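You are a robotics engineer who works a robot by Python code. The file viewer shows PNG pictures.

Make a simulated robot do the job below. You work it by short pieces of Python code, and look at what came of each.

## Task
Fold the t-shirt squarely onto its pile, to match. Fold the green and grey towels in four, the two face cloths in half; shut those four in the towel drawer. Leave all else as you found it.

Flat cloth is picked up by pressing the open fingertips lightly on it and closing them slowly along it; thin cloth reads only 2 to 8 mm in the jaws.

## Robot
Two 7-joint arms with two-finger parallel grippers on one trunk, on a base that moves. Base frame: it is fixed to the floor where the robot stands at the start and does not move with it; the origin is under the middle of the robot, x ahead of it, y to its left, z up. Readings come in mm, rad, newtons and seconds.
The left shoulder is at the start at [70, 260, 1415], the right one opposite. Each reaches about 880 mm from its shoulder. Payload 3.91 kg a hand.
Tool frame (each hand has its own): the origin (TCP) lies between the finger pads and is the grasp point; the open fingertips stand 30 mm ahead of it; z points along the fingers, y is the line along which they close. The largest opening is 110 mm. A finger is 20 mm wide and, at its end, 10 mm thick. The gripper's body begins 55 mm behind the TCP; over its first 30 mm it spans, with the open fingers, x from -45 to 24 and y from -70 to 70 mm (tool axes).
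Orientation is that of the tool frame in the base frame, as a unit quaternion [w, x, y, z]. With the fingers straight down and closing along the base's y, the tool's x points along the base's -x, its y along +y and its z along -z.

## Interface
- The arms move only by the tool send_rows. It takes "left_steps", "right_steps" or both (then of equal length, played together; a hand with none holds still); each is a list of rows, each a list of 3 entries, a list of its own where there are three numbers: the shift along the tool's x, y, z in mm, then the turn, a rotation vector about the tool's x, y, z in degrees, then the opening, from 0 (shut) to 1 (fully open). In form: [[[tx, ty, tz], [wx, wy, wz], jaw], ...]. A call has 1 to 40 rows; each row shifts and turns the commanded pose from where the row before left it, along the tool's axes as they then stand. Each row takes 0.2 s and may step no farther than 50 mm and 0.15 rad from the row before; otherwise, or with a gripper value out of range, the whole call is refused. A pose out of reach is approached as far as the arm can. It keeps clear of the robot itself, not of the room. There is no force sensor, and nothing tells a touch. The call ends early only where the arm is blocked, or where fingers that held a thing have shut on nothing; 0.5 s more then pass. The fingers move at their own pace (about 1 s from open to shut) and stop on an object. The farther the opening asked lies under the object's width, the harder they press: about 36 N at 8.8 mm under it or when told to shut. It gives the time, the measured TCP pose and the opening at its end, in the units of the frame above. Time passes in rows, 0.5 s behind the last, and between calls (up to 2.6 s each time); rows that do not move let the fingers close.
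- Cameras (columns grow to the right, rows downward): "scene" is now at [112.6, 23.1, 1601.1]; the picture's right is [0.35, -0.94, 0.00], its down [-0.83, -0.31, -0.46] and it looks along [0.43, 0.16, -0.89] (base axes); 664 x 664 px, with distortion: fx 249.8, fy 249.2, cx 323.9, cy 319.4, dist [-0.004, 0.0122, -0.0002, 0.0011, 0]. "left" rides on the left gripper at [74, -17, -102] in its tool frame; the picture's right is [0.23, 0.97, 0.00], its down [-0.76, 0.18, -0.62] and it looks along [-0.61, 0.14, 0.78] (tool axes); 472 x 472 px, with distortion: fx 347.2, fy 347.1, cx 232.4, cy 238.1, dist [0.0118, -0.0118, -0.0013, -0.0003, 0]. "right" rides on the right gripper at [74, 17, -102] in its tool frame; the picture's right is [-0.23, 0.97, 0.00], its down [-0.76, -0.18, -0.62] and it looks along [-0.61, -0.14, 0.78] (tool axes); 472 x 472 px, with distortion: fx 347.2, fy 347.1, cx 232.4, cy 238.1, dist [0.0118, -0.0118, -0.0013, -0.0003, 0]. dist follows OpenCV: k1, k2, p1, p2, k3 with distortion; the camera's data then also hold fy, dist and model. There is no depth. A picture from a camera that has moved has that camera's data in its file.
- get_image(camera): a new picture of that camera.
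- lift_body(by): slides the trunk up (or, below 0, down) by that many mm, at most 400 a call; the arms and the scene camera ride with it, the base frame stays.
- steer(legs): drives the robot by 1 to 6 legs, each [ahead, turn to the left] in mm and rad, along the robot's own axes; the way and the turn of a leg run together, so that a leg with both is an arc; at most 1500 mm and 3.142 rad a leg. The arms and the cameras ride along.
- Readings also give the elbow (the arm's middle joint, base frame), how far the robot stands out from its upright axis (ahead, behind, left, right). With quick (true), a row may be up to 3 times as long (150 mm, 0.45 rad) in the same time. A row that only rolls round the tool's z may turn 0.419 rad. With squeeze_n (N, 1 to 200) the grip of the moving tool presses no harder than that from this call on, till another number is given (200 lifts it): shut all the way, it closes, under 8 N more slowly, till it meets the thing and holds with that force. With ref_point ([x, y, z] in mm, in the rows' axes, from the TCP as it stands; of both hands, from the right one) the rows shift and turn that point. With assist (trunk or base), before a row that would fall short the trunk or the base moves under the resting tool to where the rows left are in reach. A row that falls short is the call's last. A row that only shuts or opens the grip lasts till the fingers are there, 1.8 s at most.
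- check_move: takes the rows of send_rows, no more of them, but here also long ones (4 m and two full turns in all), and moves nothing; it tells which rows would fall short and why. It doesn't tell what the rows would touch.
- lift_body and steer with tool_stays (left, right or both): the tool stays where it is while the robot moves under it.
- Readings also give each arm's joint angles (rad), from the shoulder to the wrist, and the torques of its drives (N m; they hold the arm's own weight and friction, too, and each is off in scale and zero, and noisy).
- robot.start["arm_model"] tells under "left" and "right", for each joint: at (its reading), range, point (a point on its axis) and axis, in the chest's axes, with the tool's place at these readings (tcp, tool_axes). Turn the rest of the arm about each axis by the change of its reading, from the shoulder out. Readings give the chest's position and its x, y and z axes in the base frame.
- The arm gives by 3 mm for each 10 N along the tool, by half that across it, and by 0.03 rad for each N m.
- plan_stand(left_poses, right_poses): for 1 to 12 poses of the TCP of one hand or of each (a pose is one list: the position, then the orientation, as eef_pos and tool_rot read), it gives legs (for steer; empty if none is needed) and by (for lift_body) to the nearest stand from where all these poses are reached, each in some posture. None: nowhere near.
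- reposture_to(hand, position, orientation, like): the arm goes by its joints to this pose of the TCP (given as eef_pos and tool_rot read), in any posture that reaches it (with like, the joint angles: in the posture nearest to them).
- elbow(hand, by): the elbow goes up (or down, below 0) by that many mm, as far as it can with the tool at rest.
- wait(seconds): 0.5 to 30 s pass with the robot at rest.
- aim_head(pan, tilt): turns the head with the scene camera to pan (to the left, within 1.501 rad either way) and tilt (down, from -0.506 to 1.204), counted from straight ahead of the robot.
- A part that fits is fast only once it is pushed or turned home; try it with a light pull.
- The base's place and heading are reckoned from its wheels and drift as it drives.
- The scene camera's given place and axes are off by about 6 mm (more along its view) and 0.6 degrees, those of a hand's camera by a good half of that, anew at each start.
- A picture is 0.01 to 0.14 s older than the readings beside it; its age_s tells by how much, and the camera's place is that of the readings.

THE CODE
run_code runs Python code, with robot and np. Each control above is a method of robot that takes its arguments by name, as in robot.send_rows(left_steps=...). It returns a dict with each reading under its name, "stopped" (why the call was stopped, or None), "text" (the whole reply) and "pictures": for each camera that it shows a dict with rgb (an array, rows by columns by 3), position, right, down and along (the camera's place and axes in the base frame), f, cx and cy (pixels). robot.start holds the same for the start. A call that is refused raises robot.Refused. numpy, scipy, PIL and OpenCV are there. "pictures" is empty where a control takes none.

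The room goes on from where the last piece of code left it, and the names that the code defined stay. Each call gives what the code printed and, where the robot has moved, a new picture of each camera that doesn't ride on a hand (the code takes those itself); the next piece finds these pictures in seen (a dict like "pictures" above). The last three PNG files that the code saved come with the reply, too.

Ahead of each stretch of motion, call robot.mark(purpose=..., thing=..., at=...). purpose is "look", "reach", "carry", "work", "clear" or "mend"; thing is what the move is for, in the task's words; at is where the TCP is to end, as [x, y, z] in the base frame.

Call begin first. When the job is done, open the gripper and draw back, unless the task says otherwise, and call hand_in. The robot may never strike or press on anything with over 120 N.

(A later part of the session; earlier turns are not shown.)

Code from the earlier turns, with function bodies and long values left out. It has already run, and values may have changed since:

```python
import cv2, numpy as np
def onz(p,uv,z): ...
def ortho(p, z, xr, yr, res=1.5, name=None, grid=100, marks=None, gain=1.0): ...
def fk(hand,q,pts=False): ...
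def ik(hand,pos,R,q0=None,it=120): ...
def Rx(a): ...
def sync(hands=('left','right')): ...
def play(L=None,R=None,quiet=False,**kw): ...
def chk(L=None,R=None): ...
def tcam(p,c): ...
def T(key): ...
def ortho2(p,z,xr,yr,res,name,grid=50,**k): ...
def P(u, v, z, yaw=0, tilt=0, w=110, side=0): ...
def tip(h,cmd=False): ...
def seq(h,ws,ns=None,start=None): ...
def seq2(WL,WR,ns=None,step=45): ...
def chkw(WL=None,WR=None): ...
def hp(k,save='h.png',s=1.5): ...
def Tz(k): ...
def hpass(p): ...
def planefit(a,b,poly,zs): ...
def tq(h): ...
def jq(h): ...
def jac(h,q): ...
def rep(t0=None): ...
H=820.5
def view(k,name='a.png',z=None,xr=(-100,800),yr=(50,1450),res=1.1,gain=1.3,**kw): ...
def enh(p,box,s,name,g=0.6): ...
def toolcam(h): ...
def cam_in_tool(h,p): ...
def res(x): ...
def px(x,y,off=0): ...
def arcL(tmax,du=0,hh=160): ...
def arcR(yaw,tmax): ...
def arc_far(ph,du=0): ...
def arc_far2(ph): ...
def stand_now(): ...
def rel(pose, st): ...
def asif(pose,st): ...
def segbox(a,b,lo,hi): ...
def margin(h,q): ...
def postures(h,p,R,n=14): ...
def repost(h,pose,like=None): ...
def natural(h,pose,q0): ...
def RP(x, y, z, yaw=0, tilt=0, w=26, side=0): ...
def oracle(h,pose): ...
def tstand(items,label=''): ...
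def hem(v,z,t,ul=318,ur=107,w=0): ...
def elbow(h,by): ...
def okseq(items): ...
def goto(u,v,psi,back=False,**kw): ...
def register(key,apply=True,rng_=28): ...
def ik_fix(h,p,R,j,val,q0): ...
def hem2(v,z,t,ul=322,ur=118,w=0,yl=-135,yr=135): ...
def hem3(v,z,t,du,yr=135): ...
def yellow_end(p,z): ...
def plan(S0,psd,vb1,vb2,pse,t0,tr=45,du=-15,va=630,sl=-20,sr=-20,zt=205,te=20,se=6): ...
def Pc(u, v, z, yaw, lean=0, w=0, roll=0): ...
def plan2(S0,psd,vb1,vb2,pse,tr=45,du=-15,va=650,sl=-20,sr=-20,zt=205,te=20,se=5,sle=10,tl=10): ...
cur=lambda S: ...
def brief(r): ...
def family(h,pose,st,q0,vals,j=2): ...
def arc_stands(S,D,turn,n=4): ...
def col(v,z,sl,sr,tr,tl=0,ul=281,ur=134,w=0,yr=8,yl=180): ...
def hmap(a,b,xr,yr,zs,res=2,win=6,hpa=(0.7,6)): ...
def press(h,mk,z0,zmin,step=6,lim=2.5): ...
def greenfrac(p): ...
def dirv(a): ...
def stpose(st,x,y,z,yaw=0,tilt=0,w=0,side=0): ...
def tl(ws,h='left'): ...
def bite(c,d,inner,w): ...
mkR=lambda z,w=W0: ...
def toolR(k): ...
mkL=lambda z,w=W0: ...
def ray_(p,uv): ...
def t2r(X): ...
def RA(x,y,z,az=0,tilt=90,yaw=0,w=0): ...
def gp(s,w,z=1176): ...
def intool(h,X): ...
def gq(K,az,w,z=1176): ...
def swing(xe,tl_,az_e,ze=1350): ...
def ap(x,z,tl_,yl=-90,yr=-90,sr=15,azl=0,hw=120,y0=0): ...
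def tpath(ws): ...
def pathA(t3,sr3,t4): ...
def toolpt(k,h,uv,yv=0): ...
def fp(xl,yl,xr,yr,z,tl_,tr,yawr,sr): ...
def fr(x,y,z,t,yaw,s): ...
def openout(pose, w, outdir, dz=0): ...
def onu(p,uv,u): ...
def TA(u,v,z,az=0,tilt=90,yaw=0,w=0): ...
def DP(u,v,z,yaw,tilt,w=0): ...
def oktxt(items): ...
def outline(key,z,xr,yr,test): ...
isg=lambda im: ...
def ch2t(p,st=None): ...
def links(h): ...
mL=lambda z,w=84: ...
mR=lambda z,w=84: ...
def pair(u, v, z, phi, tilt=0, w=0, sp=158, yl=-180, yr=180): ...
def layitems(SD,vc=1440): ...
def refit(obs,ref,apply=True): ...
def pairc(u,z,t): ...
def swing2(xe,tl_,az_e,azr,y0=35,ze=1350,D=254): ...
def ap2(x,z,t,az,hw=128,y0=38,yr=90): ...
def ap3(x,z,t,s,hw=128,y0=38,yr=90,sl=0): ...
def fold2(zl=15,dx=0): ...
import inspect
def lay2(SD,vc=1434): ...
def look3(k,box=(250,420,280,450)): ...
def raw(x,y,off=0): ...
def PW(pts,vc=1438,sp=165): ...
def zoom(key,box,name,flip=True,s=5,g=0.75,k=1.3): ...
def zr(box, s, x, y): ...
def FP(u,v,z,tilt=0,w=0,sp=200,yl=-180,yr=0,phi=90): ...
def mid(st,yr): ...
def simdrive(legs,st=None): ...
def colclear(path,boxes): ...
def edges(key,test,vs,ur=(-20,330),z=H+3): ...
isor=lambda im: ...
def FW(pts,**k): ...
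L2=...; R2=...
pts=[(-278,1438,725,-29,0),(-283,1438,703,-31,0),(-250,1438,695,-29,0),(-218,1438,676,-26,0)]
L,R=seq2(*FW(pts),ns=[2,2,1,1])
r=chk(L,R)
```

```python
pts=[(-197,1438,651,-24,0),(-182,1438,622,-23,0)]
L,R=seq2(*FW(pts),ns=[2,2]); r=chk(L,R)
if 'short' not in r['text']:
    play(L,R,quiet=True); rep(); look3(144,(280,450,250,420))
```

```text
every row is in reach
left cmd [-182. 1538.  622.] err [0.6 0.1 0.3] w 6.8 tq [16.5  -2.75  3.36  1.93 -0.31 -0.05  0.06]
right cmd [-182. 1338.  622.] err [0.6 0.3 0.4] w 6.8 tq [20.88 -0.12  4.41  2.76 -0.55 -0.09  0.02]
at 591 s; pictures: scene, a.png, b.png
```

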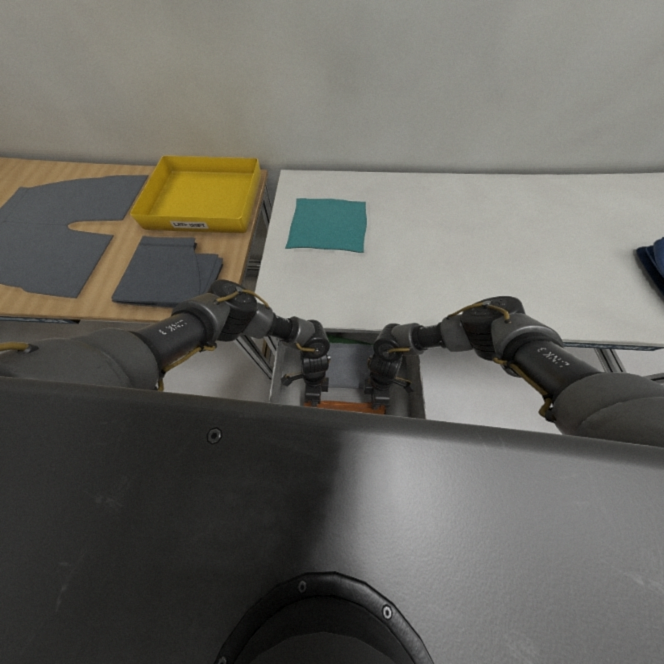

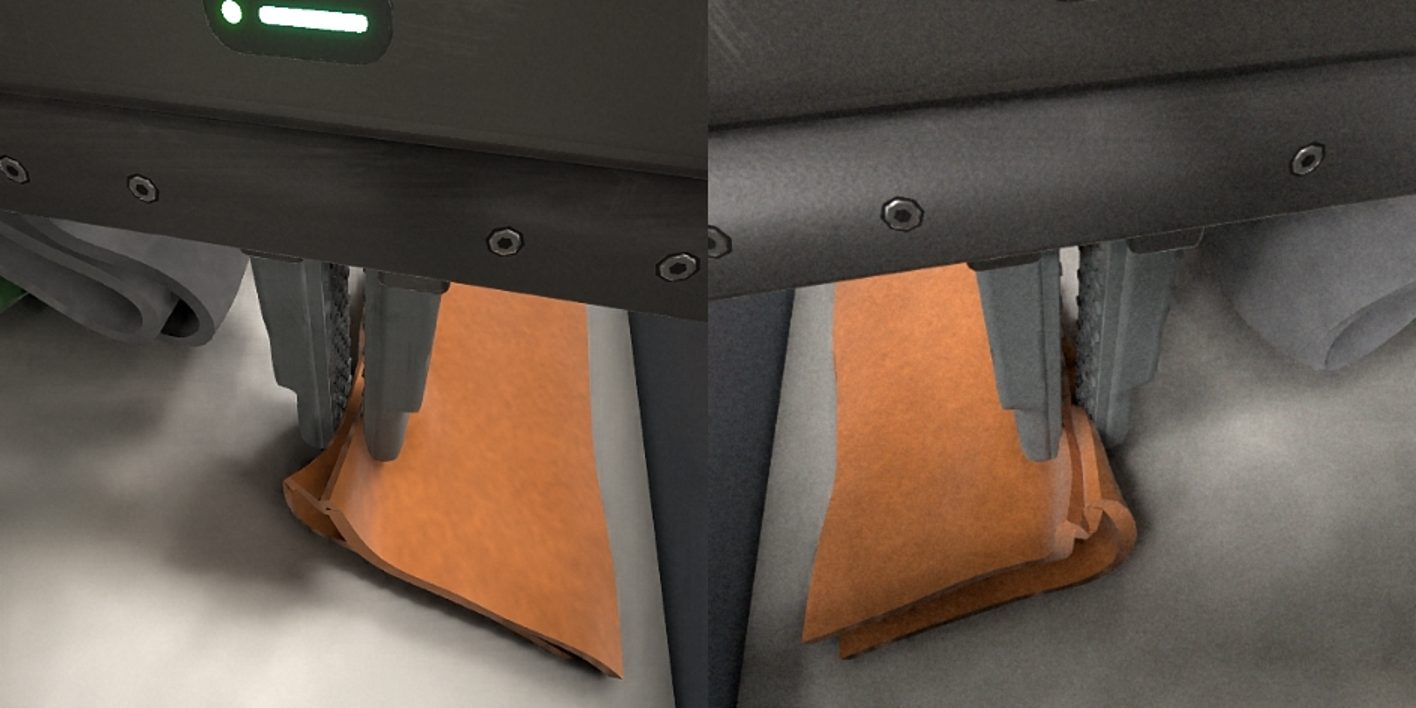

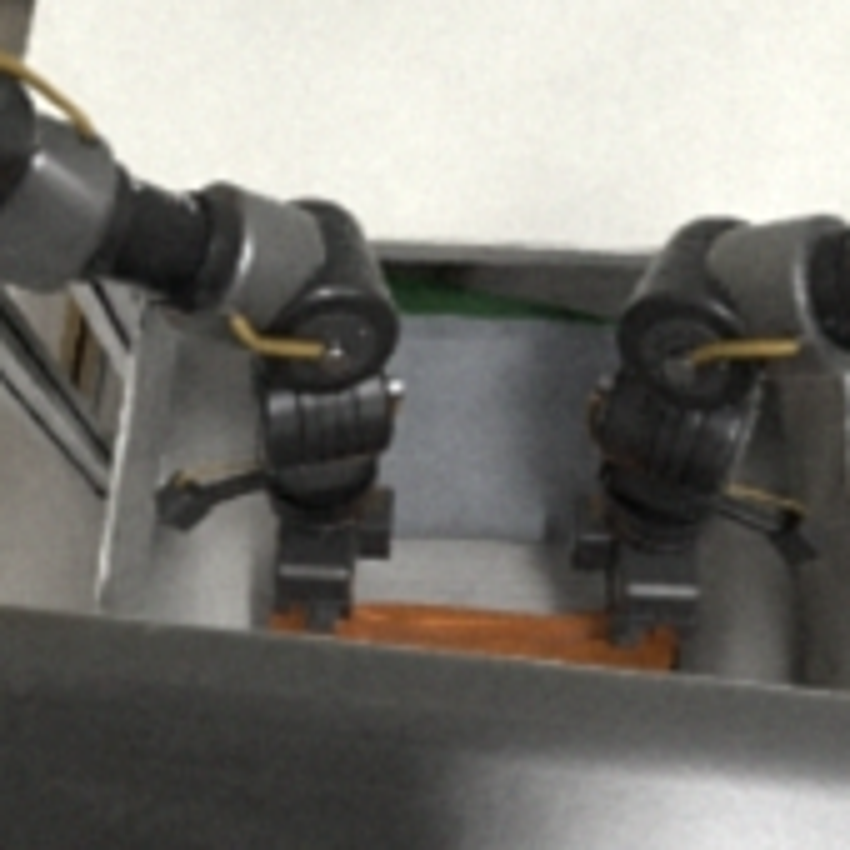

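```python
robot.mark(purpose='clear',thing='orange face cloth',at=list(FP(-175,1438,760,0,40)[0][0]))
pts=[(-179,1438,622,-21,14),(-171,1438,624,-16,32),(-167,1438,640,-12,42),(-172,1438,700,-7,44),(-175,1442,765,-3,44)]
L,R=seq2(*FW(pts),ns=[3,3,2,2,2]); r=chk(L,R)
if 'short' not in r['text']:
    play(L,R,quiet=True); rep(); look3(145,(280,450,250,420))
```

```text
every row is in reach
left cmd [-175. 1542.  765.] err [ 1.2  0.2 -0.4] w 42.5 tq [16.67 -3.18  5.2   2.87  0.09 -0.07 -0.01]
right cmd [-175. 1342.  765.] err [0.5 0.5 0. ] w 45.0 tq [20.24 -0.82  6.02  4.2  -0.08  0.12 -0.05]
at 594 s; pictures: scene, a.png, b.png
```

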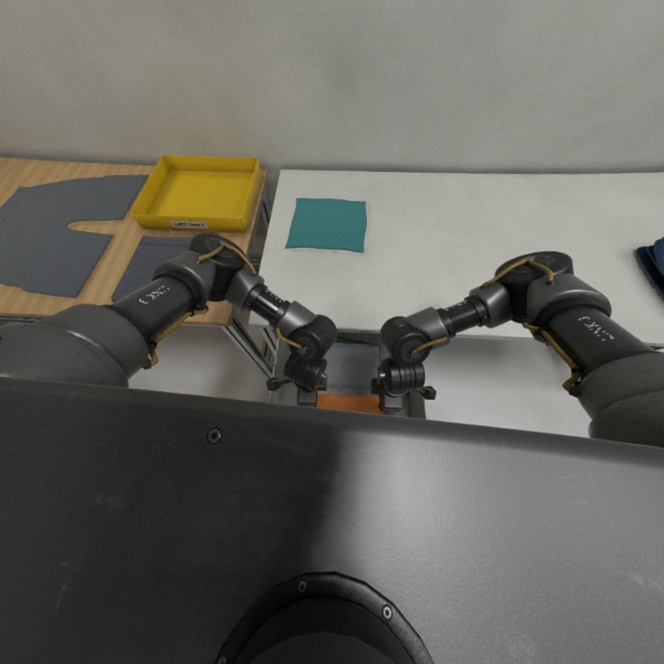

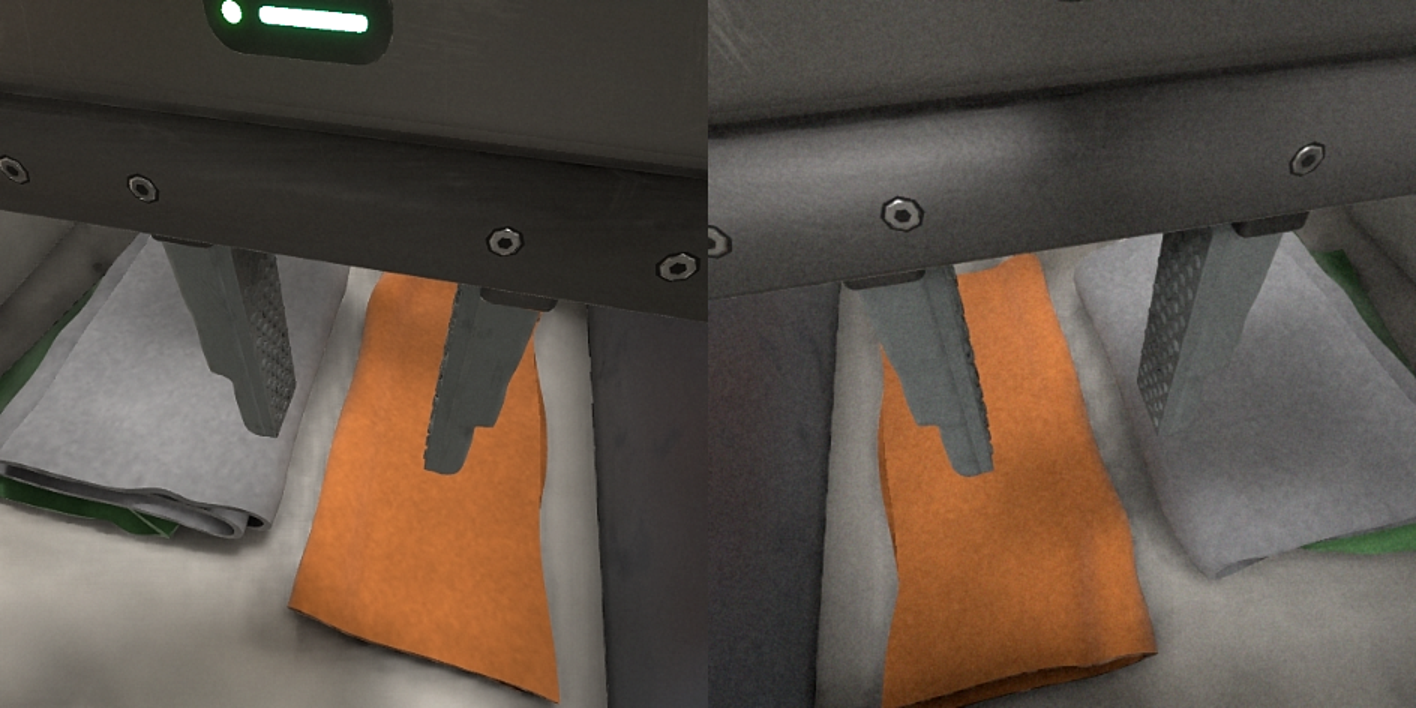

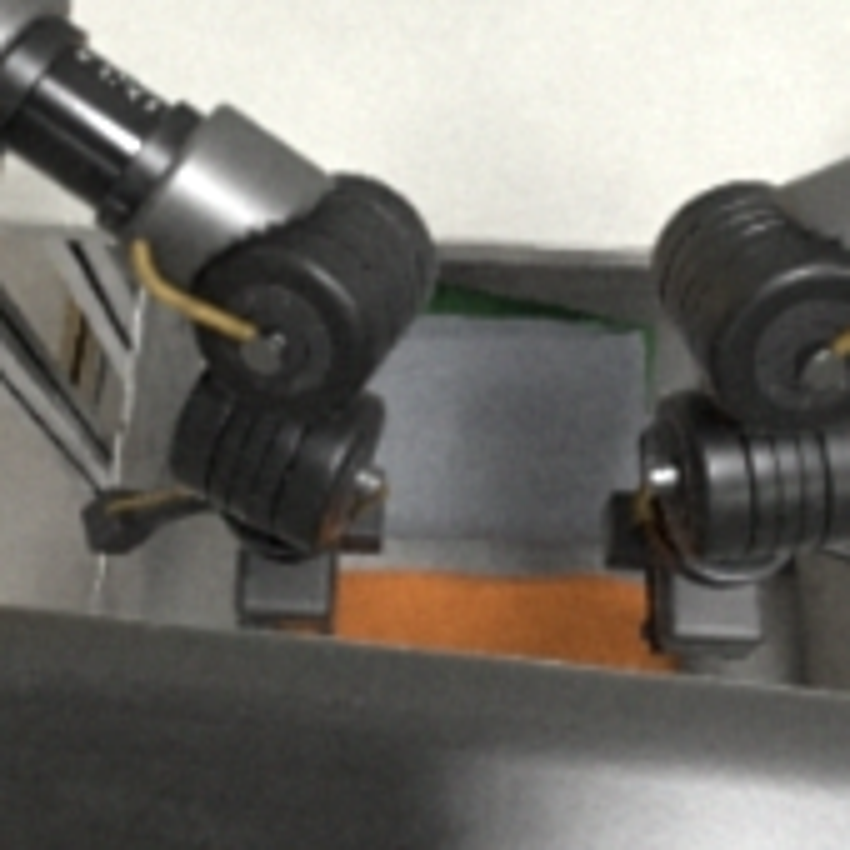

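```python
ortho(T('l145'),616,(-330,-80),(1260,1620),res=0.5,name='c.png',grid=50,gain=1.3)
istl=lambda im:(im[...,1]>im[...,0]+20)
edges('s145',istl,[1405,1430,1525,1630,1650],ur=(270,650))
robot.mark(purpose='reach',thing='teal face cloth',at=list(FP(340,1528,829,34,0)[0][0]))
pts=[(-130,1455,860,0,35),(0,1480,900,10,20),(250,1522,880,29,0),(335,1528,845,34,0),(340,1528,830.5,34,0)]
L,R=seq2(*FW(pts),ns=[0,0,0,3,2])
L2,R2=seq2(*FW(pts+[(340,1528,826,34,0),(70,1520,826,34,0),(100,1520,850,20,40),(175,1520,840,0,84),(175,1520,822,0,84)])); r=chk(L2,R2); print(len(L))
if 'short' not in r['text']:
    play(L,R,quiet=True); rep(); look3(146,(170,340,240,410))
```

```text
s145 1405 u 305.5 568.5 mid 437.0
s145 1430 u 308.5 568.5 mid 438.5
s145 1525 u 314.5 581.0 mid 447.75
s145 1630 u 317.5 578.0 mid 447.75
s145 1650 u 314.0 576.5 mid 445.25
every row is in reach
17
left cmd [ 340.  1628.   830.5] err [-0.2 -0.3  0.8] w 0.0 tq [28.62  0.15  4.37 -2.74  0.83 -0.58  0.02]
right cmd [ 340.  1428.   830.5] err [ 0.3 -0.6  0.5] w 0.0 tq [31.65 -3.45  2.4   6.34  0.69  0.21  0.  ]
at 601 s; pictures: scene, c.png, a.png, b.png
```

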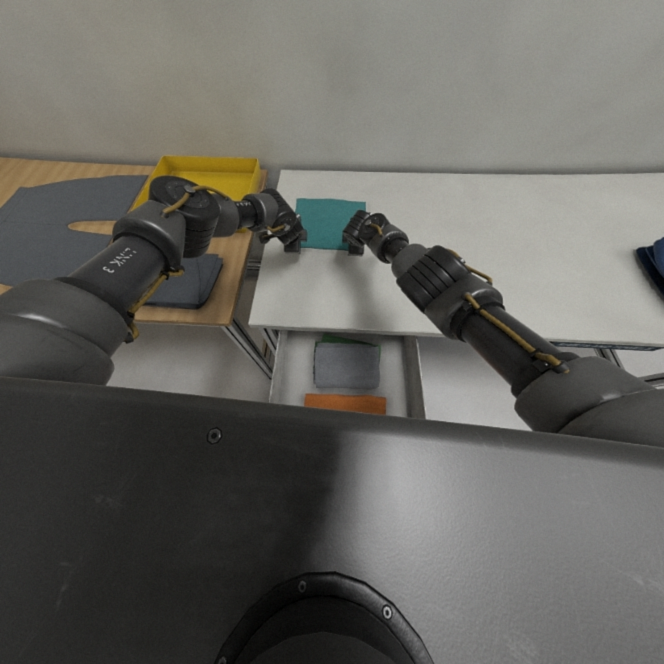

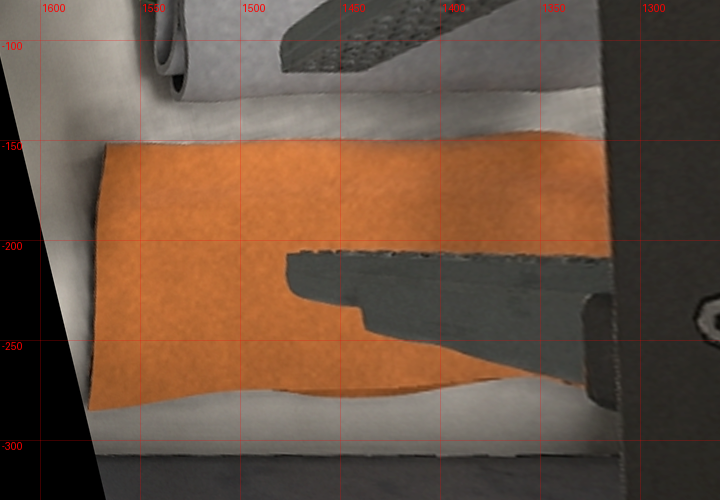

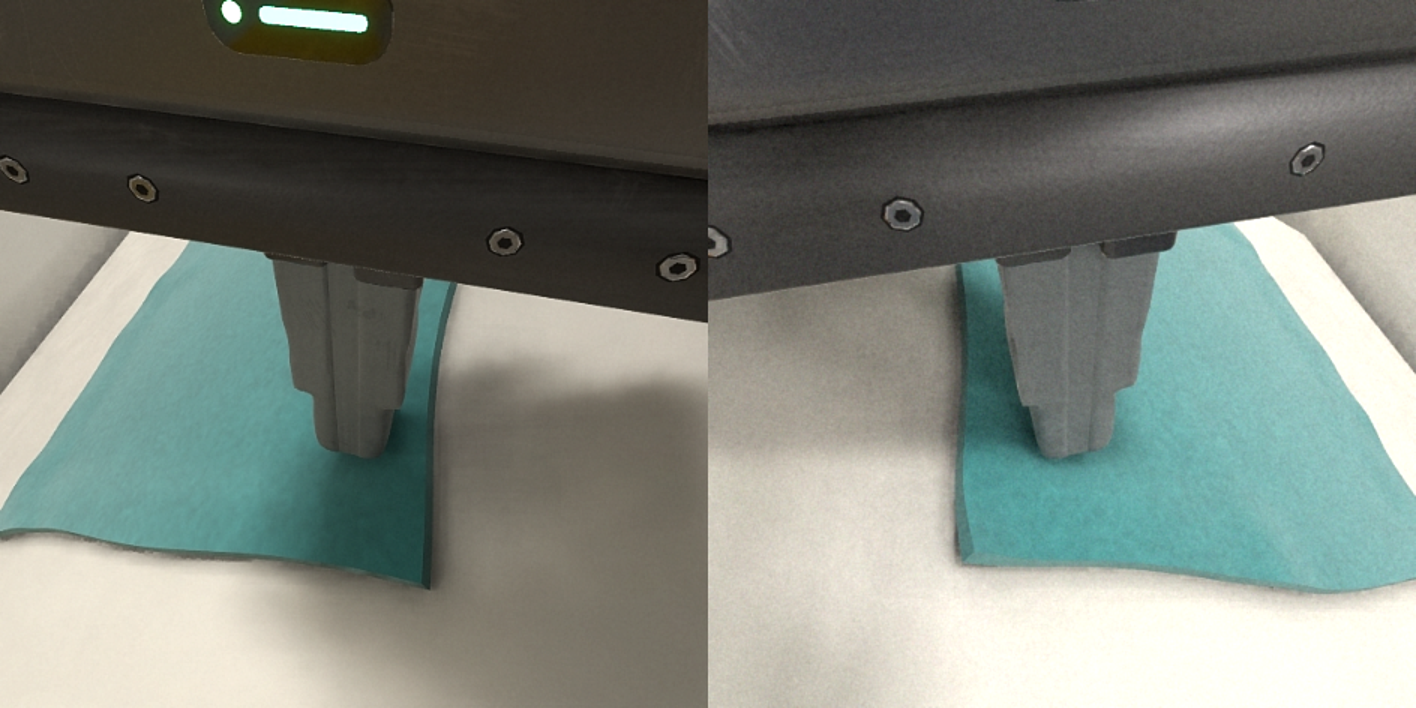

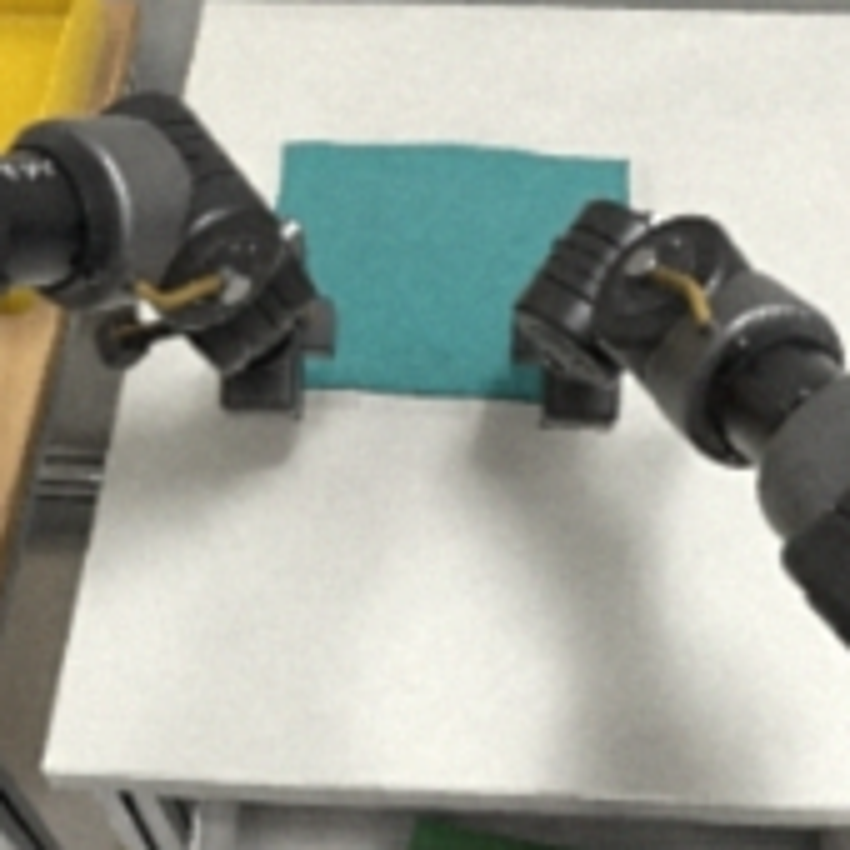

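```python
robot.mark(purpose='work',thing='teal face cloth: draw it nearer',at=list(FP(70,1520,827,34,0)[0][0]))
t0={h:tq(h).copy() for h in ('left','right')}
L,R=seq2(*FW([(340,1528,827.3,34,0)]),ns=[1]); play(L,R,quiet=True); rep(t0)
print(jq('left'),jq('right'))
pts=[(70,1520,827,34,0),(100,1520,850,20,40),(175,1520,840,0,84),(175,1520,822,0,84),(170,1520,H+115,0,0),(-110,1455,H+115,-5,0),(-255,1438,770,-22,0),(-283,1438,712,-31,0),(-182,1438,632,-23,0)]
L2,R2=seq2(*FW(pts)); r=chk(L2,R2)
```

```text
left cmd [ 340.  1628.   827.3] err [-0.1 -0.2  2.1] w 0.0 tq [26.74 -0.84  3.91 -2.8   0.68 -0.35 -0.05] F [-3.2  1.4  5. ]
right cmd [ 340.  1428.   827.3] err [-0.6 -0.6  1.8] w 0.0 tq [29.66 -3.03  1.71  5.31  0.56  0.12 -0.04] F [-1.3 -0.3  3.9]
[ 1.321  0.117 -2.128  0.798 -0.581 -0.255  0.85 ] [ 1.018 -0.225 -0.834  0.281 -0.241 -0.698 -0.602]
right hand would fall short: row 17, 18, 19, 20, 21, 22, 23, 27, 29, 30, 31, 32, 33 (row 17: joint 6 at its end (1 is at the shoulder); short by 37.0 mm and 0.017 rad; another posture of the arm reaches the last pose; with assist the robot looks for a place from which the rows are in reach)
at 602 s; pictures: scene
```

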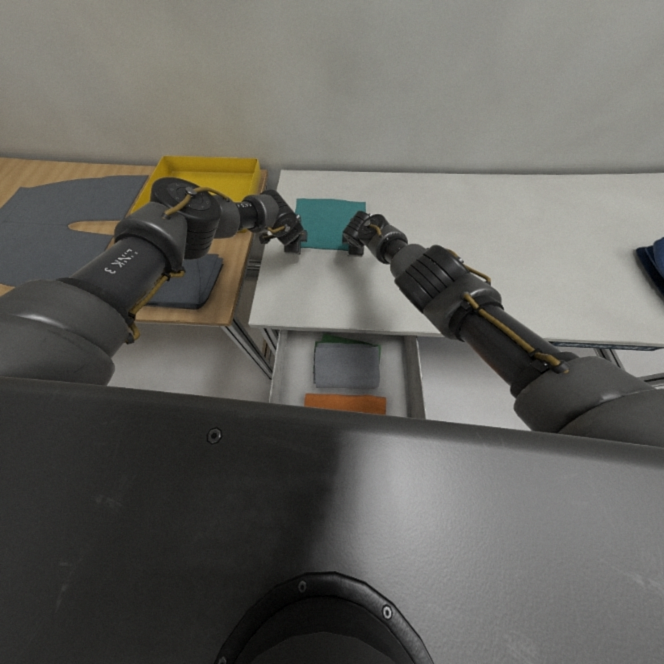

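```python
pts=[(325,1528,827.5,34,0),(240,1525,827.5,34,0)]
L,R=seq2(*FW(pts),ns=[1,3]); r=chk(L,R)
if 'short' not in r['text']:
    play(L,R,quiet=True); rep(); look3(147,(170,340,240,410)); edges('s147',istl,[1500,1550],ur=(100,650))
```

```text
every row is in reach
left cmd [ 240.  1625.   827.5] err [-0.3  0.4  1.3] w 0.0 tq [24.92  0.51  5.38 -0.86  0.29 -0.43  0.04]
right cmd [ 240.  1425.   827.5] err [-0.4 -0.3  1.6] w 0.0 tq [25.54 -3.32  5.56  5.95  0.55 -0.01  0.  ]
s147 1500 u 215.5 479.0 mid 347.25
s147 1550 u 217.5 480.0 mid 348.75
at 603 s; pictures: scene, a.png, b.png
```

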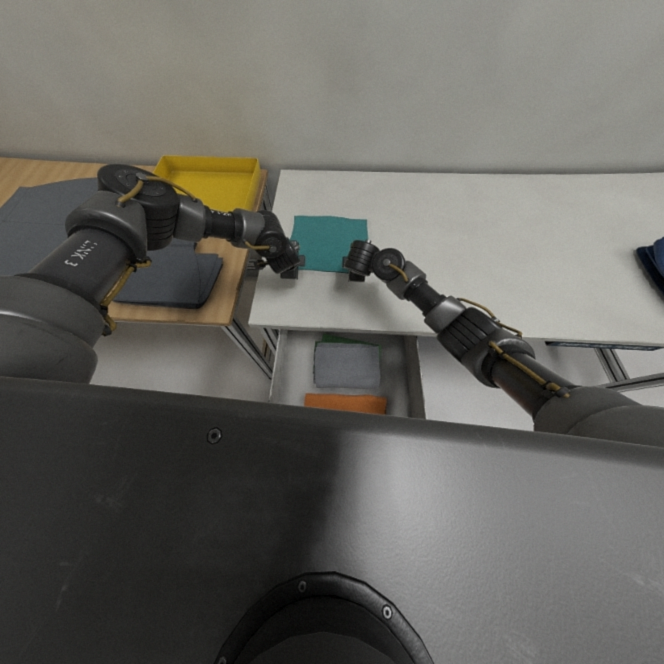

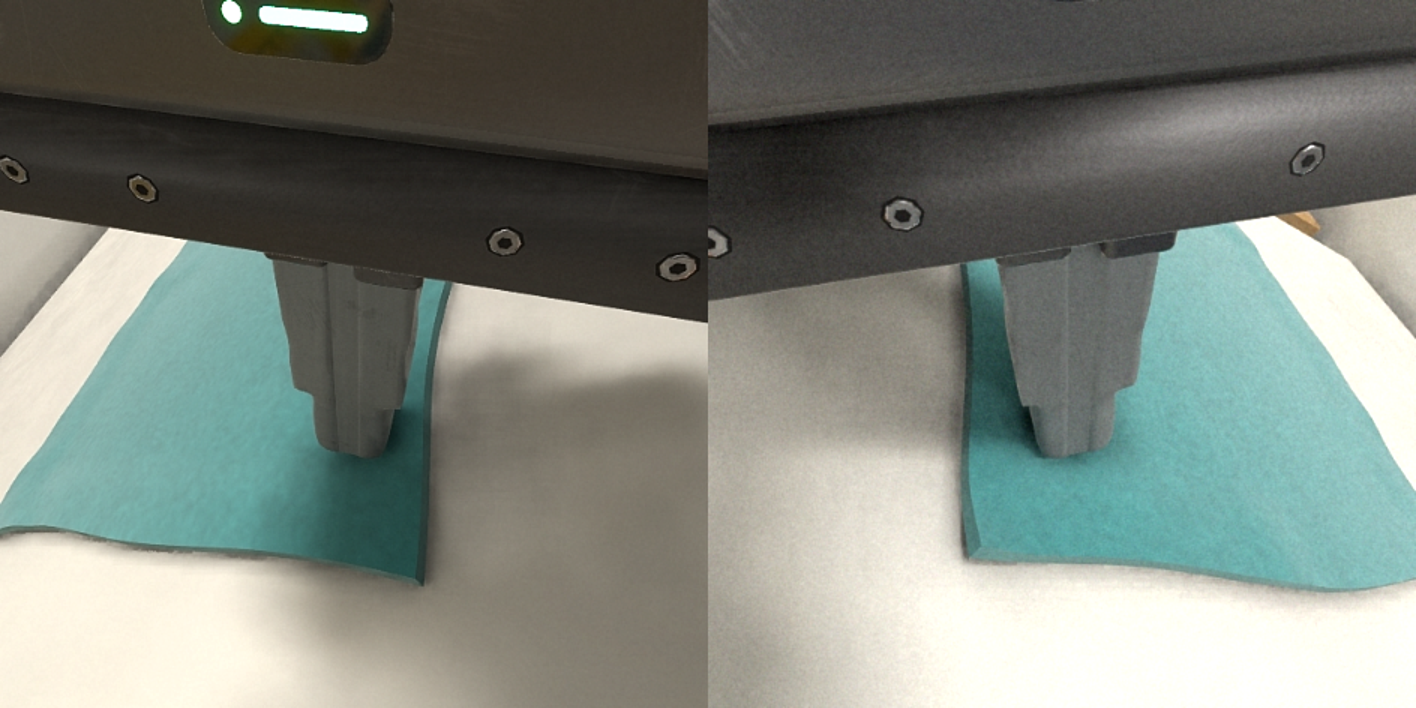

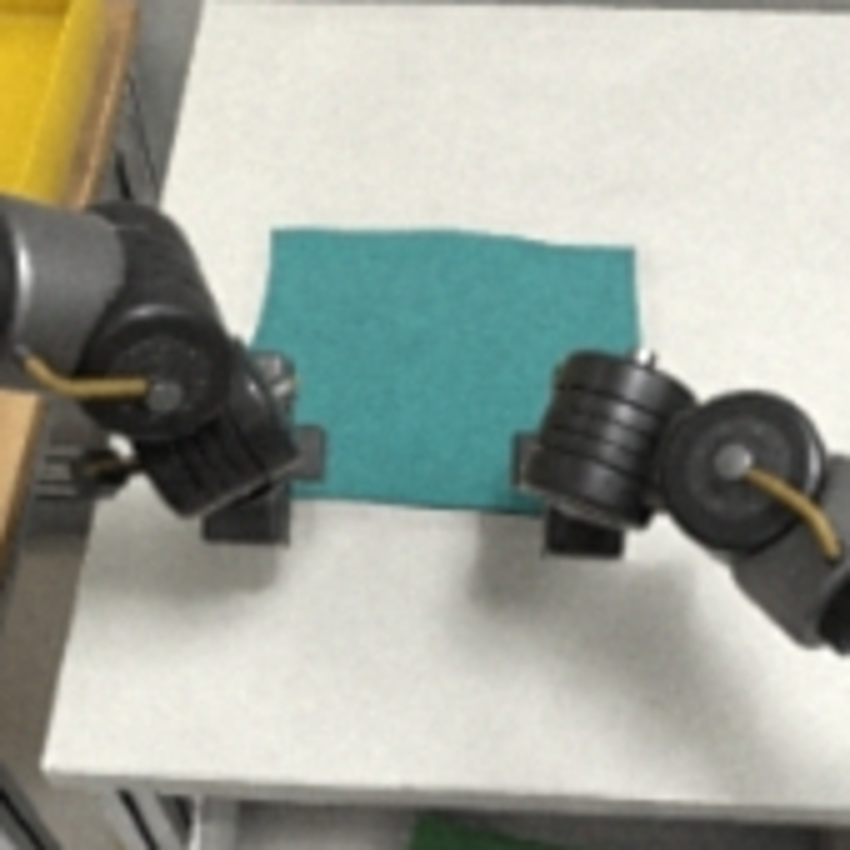

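```python
pts=[(62,1520,827.3,34,0)]
L,R=seq2(*FW(pts),ns=[5]); r=chk(L,R)
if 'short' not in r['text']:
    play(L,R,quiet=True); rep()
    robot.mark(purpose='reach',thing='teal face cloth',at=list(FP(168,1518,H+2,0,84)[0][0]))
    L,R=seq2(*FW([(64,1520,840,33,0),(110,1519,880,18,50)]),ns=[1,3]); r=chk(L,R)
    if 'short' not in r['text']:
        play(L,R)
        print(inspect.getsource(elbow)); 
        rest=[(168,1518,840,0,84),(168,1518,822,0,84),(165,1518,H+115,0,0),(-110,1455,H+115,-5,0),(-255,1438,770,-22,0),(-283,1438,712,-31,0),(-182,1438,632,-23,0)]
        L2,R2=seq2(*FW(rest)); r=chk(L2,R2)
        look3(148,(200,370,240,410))
```

```text
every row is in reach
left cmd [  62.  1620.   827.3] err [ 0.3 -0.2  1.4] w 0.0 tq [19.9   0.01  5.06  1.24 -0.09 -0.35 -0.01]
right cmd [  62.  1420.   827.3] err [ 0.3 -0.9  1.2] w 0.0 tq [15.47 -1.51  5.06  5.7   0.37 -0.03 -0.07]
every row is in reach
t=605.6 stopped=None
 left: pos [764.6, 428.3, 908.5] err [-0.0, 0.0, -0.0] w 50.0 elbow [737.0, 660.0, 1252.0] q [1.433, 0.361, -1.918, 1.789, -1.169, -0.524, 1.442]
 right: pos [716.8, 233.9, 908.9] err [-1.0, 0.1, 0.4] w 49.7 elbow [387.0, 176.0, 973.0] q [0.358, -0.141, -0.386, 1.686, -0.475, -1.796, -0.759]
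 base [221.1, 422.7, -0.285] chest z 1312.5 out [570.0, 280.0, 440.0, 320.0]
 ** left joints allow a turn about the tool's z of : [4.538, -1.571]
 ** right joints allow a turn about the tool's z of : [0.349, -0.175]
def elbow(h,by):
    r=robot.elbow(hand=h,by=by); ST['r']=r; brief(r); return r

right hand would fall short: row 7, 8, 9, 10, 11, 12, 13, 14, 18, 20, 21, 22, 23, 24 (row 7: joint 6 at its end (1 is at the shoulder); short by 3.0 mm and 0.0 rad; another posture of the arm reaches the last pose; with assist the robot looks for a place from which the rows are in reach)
at 606 s; pictures: scene, a.png, b.png
```

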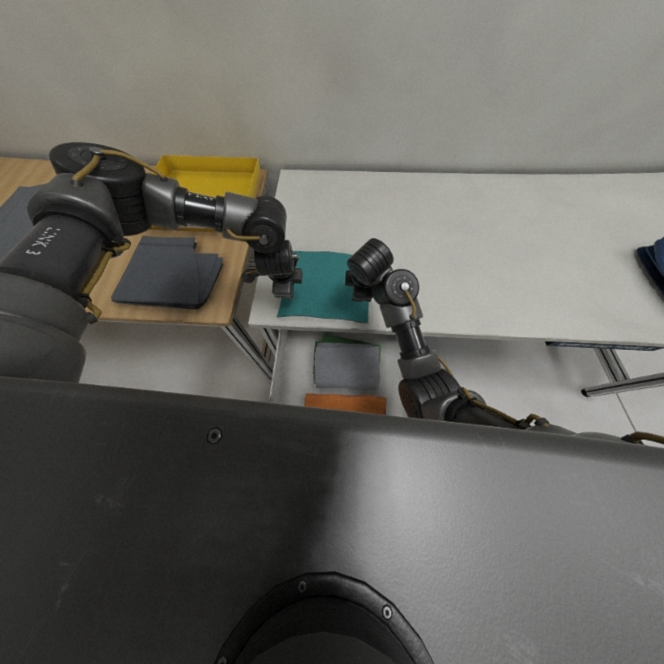

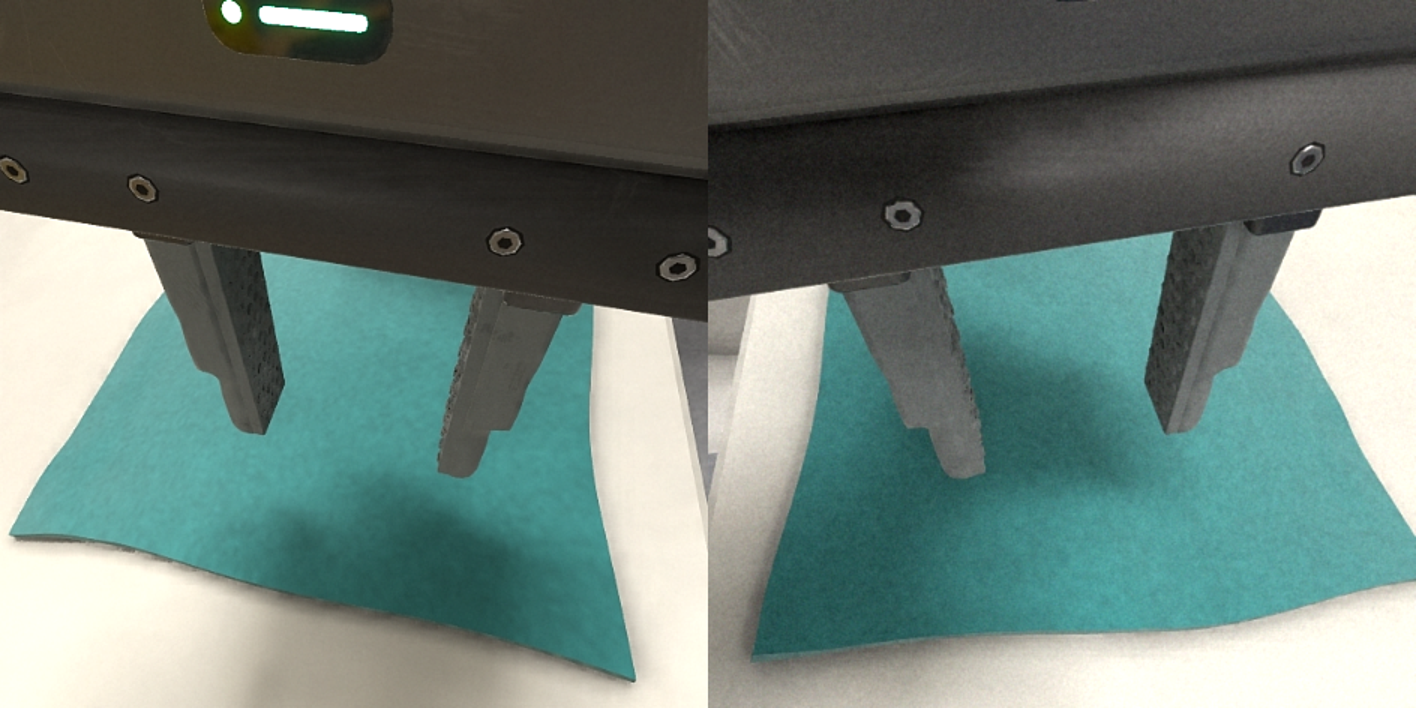

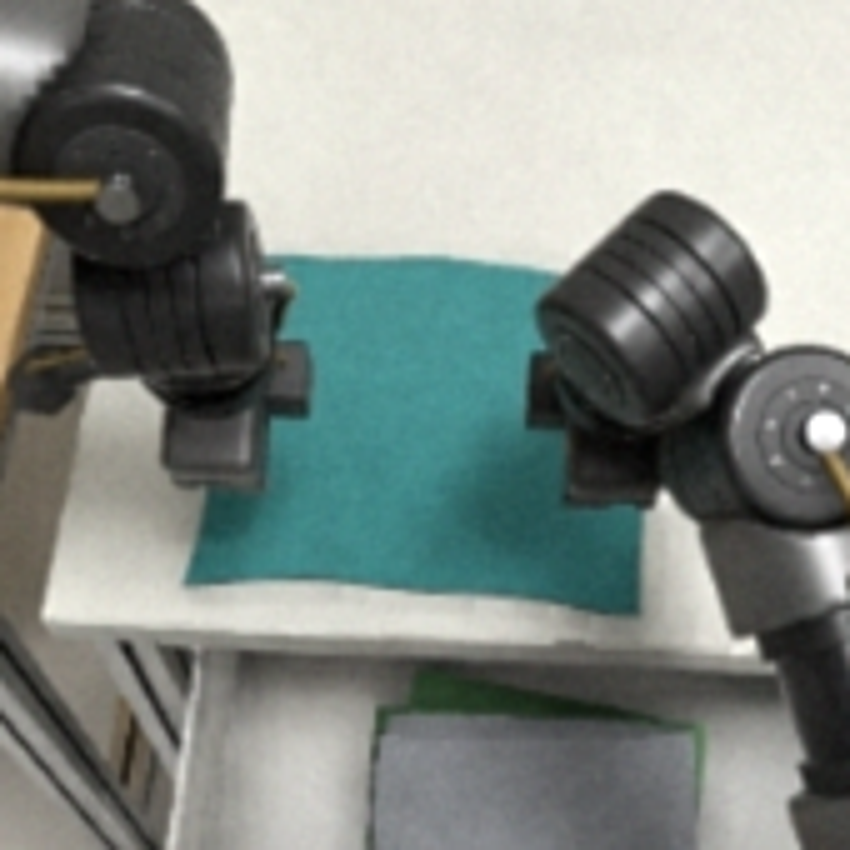

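```python
elbow('right',280); sync(['right'])
rest=[(168,1518,840,0,84),(168,1518,822,0,84),(165,1518,H+115,0,0),(-110,1455,H+115,-5,0),(-255,1438,770,-22,0),(-283,1438,712,-31,0),(-182,1438,632,-23,0)]
L2,R2=seq2(*FW(rest)); r=chk(L2,R2)
look3(149,(200,370,240,410))
ortho(T('l149'),H+3.5,(-20,340),(1340,1720),res=0.5,name='a.png',grid=50,gain=1.3)
ortho(T('r149'),H+3.5,(-20,340),(1340,1720),res=0.5,name='b.png',grid=50,gain=1.3)
ortho(T('s149'),H+3.5,(-20,340),(1340,1720),res=0.5,name='c.png',grid=50,gain=1.3)
edges('l149',istl,[1590,1620,1645]); edges('r149',istl,[1395,1420,1450]); edges('s149',istl,[1480,1520,1560])
```

```text
t=607.9 stopped=None
 left: pos [764.7, 429.0, 908.7] err [0.1, 0.7, 0.2] w 50.0 elbow [737.0, 661.0, 1252.0] q [1.431, 0.363, -1.92, 1.789, -1.166, -0.529, 1.44]
 right: pos [717.2, 233.7, 908.4] err [-0.6, -0.1, -0.1] w 49.7 elbow [450.0, 104.0, 1019.0] q [0.646, 0.042, -1.152, 1.566, 1.328, -1.899, -1.798]
 base [221.1, 422.7, -0.285] chest z 1313.7 out [570.0, 280.0, 440.0, 330.0]
 ** right hand out of reach, approached as far as the arm can : row 1
right hand would fall short: row 7, 8, 9, 10, 11, 12, 13, 14, 18, 20, 21, 22, 23, 24 (row 7: joint 6 at its end (1 is at the shoulder); short by 3.0 mm and 0.0 rad; another posture of the arm reaches the last pose; with assist the robot looks for a place from which the rows are in reach)
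l149 1590 u 44.5 300.5 mid 172.5
l149 1620 u 42.0 303.0 mid 172.5
l149 1645 u 38.5 300.0 mid 169.25
r149 1395 u 29.0 292.0 mid 160.5
r149 1420 u 32.5 292.5 mid 162.5
r149 1450 u 37.5 296.5 mid 167.0
s149 1480 u 40.0 300.0 mid 170.0
s149 1520 u 38.5 303.0 mid 170.75
s149 1560 u 41.5 300.5 mid 171.0
at 608 s; pictures: scene, a.png, b.png, c.png
```

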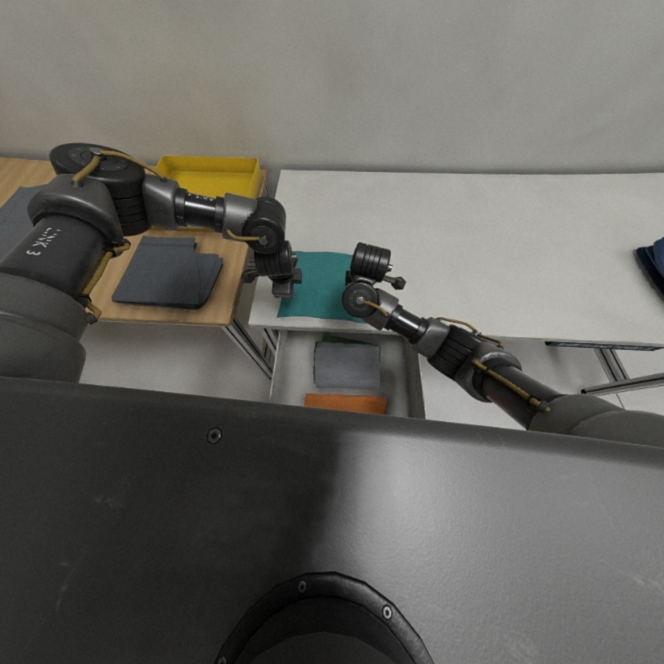

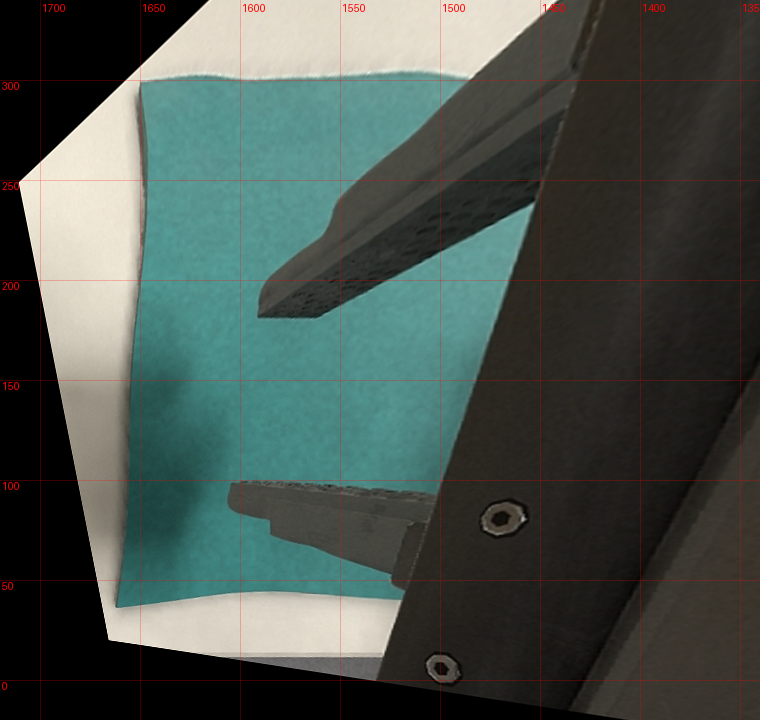

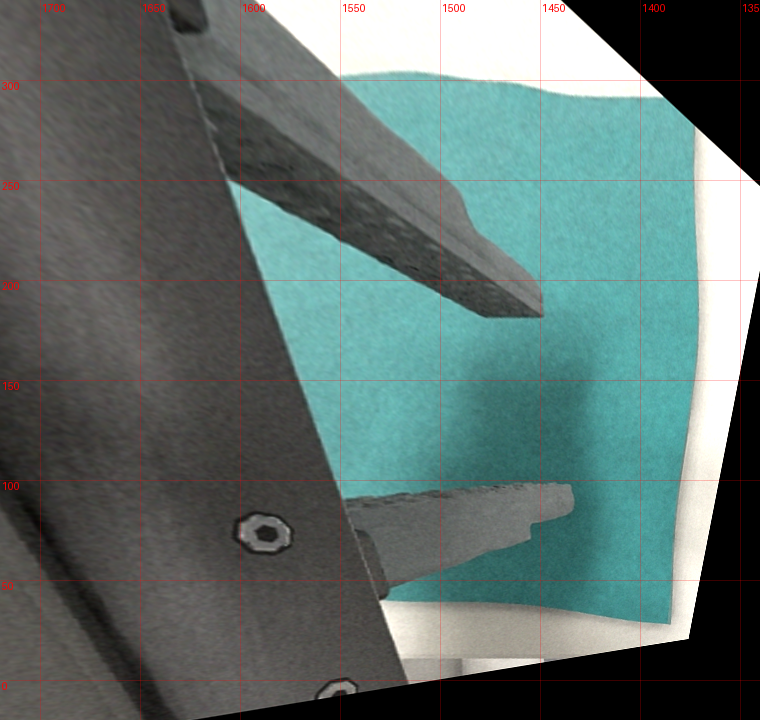

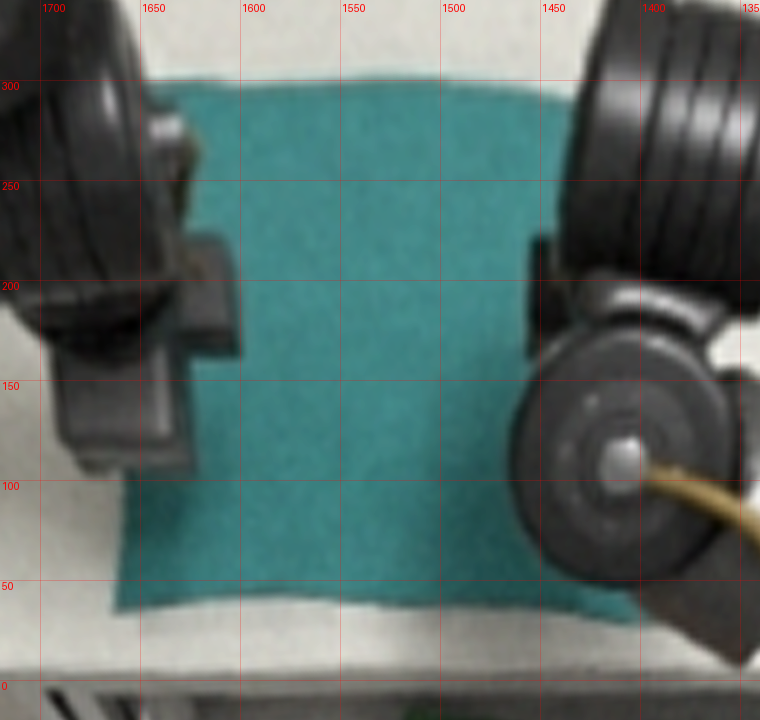

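```python
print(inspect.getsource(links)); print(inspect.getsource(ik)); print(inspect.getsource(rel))
import builtins
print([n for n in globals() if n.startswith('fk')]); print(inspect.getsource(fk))
```

```text
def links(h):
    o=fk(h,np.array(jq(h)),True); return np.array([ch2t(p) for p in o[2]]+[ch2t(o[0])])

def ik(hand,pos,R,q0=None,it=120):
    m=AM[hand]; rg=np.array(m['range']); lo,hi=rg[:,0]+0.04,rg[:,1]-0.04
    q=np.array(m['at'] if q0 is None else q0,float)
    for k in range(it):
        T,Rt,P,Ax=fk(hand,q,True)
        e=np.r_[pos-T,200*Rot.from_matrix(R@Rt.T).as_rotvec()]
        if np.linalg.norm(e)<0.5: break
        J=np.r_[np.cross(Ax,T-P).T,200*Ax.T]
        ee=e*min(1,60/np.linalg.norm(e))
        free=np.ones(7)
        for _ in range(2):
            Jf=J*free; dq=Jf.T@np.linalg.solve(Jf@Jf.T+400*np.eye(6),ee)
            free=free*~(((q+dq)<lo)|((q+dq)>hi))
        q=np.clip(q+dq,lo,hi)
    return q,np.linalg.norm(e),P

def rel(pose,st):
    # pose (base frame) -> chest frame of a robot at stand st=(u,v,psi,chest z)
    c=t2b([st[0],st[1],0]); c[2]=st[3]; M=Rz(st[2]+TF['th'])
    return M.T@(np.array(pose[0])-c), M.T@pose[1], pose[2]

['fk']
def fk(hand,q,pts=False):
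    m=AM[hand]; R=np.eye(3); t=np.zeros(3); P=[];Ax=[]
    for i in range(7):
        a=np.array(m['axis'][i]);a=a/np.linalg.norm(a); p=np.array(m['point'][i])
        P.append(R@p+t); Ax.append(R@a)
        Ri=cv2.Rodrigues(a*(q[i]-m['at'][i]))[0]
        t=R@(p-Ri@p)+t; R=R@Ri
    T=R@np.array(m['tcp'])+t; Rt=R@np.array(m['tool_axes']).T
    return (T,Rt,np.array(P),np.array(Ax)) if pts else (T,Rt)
at 608 s; pictures: none, as the robot has not moved
```

```python
ct=(166,1513); pht=90-np.degrees(np.arctan2(169.5-161.5,225))
print(pht)
def simj(h,q1,q0=None):
    q0=np.array(jq(h)) if q0 is None else q0
    for s in np.linspace(0,1,11):
        Tt,Rt,Pp,_=fk(h,q0+(q1-q0)*s,True); tp=ch2t(Tt+30*Rt[:,2])
        lows=[ch2t(Tt+Rt@np.array(a))[2] for a in [(0,35,30),(0,-35,30),(24,70,-55),(24,-70,-55),(-45,70,-55),(-45,-70,-55),(95,17,-102)]]
        print(round(s,1),tp.round(0),'tilt',round(np.degrees(np.arccos(-Rt[2,2]))),'low',round(min(lows)),'elbow',ch2t(Pp[3]).round(0))
tgt=FP(160,1513,900,0,50,phi=pht)[1]
q1=natural('right',tgt,[1.39,-0.10,-2.11,0.90,-1.04,0.16,1.05]); simj('right',q1)
```

```text
87.96367454520173
right [ 586.  -45. -384.] [ 1.53 -0.05 -2.02  1.06 -1.15  0.17  1.14] 0.1 [ 446. -215.  -30.]
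0.0 [ 109. 1412.  880.] tilt 18 low 869 elbow [-130. 1224. 1019.]
0.1 [ 173. 1419.  920.] tilt 35 low 901 elbow [-107. 1227. 1039.]
0.2 [ 226. 1452.  965.] tilt 50 low 939 elbow [ -86. 1230. 1061.]
0.3 [ 259. 1505. 1002.] tilt 62 low 971 elbow [ -66. 1233. 1085.]
0.4 [ 269. 1564. 1017.] tilt 68 low 979 elbow [ -49. 1236. 1111.]
0.5 [ 261. 1612. 1007.] tilt 68 low 972 elbow [ -34. 1238. 1137.]
0.6 [ 242. 1634.  975.] tilt 61 low 944 elbow [ -20. 1241. 1165.]
0.7 [ 220. 1621.  933.] tilt 49 low 907 elbow [ -10. 1243. 1194.]
0.8 [ 198. 1572.  897.] tilt 34 low 879 elbow [  -1. 1246. 1223.]
0.9 [ 178. 1498.  884.] tilt 17 low 875 elbow [   5. 1248. 1253.]
code274:9: RuntimeWarning: invalid value encountered in arccos
  print(round(s,1),tp.round(0),'tilt',round(np.degrees(np.arccos(-Rt[2,2]))),'low',round(min(lows)),'elbow',ch2t(Pp[3]).round(0))
Traceback (most recent call last):
  File "code274", line 11, in <module>
    q1=natural('right',tgt,[1.39,-0.10,-2.11,0.90,-1.04,0.16,1.05]); simj('right',q1)
                                                                     ~~~~^^^^^^^^^^^^
  File "code274", line 9, in simj
    print(round(s,1),tp.round(0),'tilt',round(np.degrees(np.arccos(-Rt[2,2]))),'low',round(min(lows)),'elbow',ch2t(Pp[3]).round(0))
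                                        ~~~~~^^^^^^^^^^^^^^^^^^^^^^^^^^^^^^^^^
ValueError: cannot convert float NaN to integer
at 608 s; pictures: none, as the robot has not moved
```

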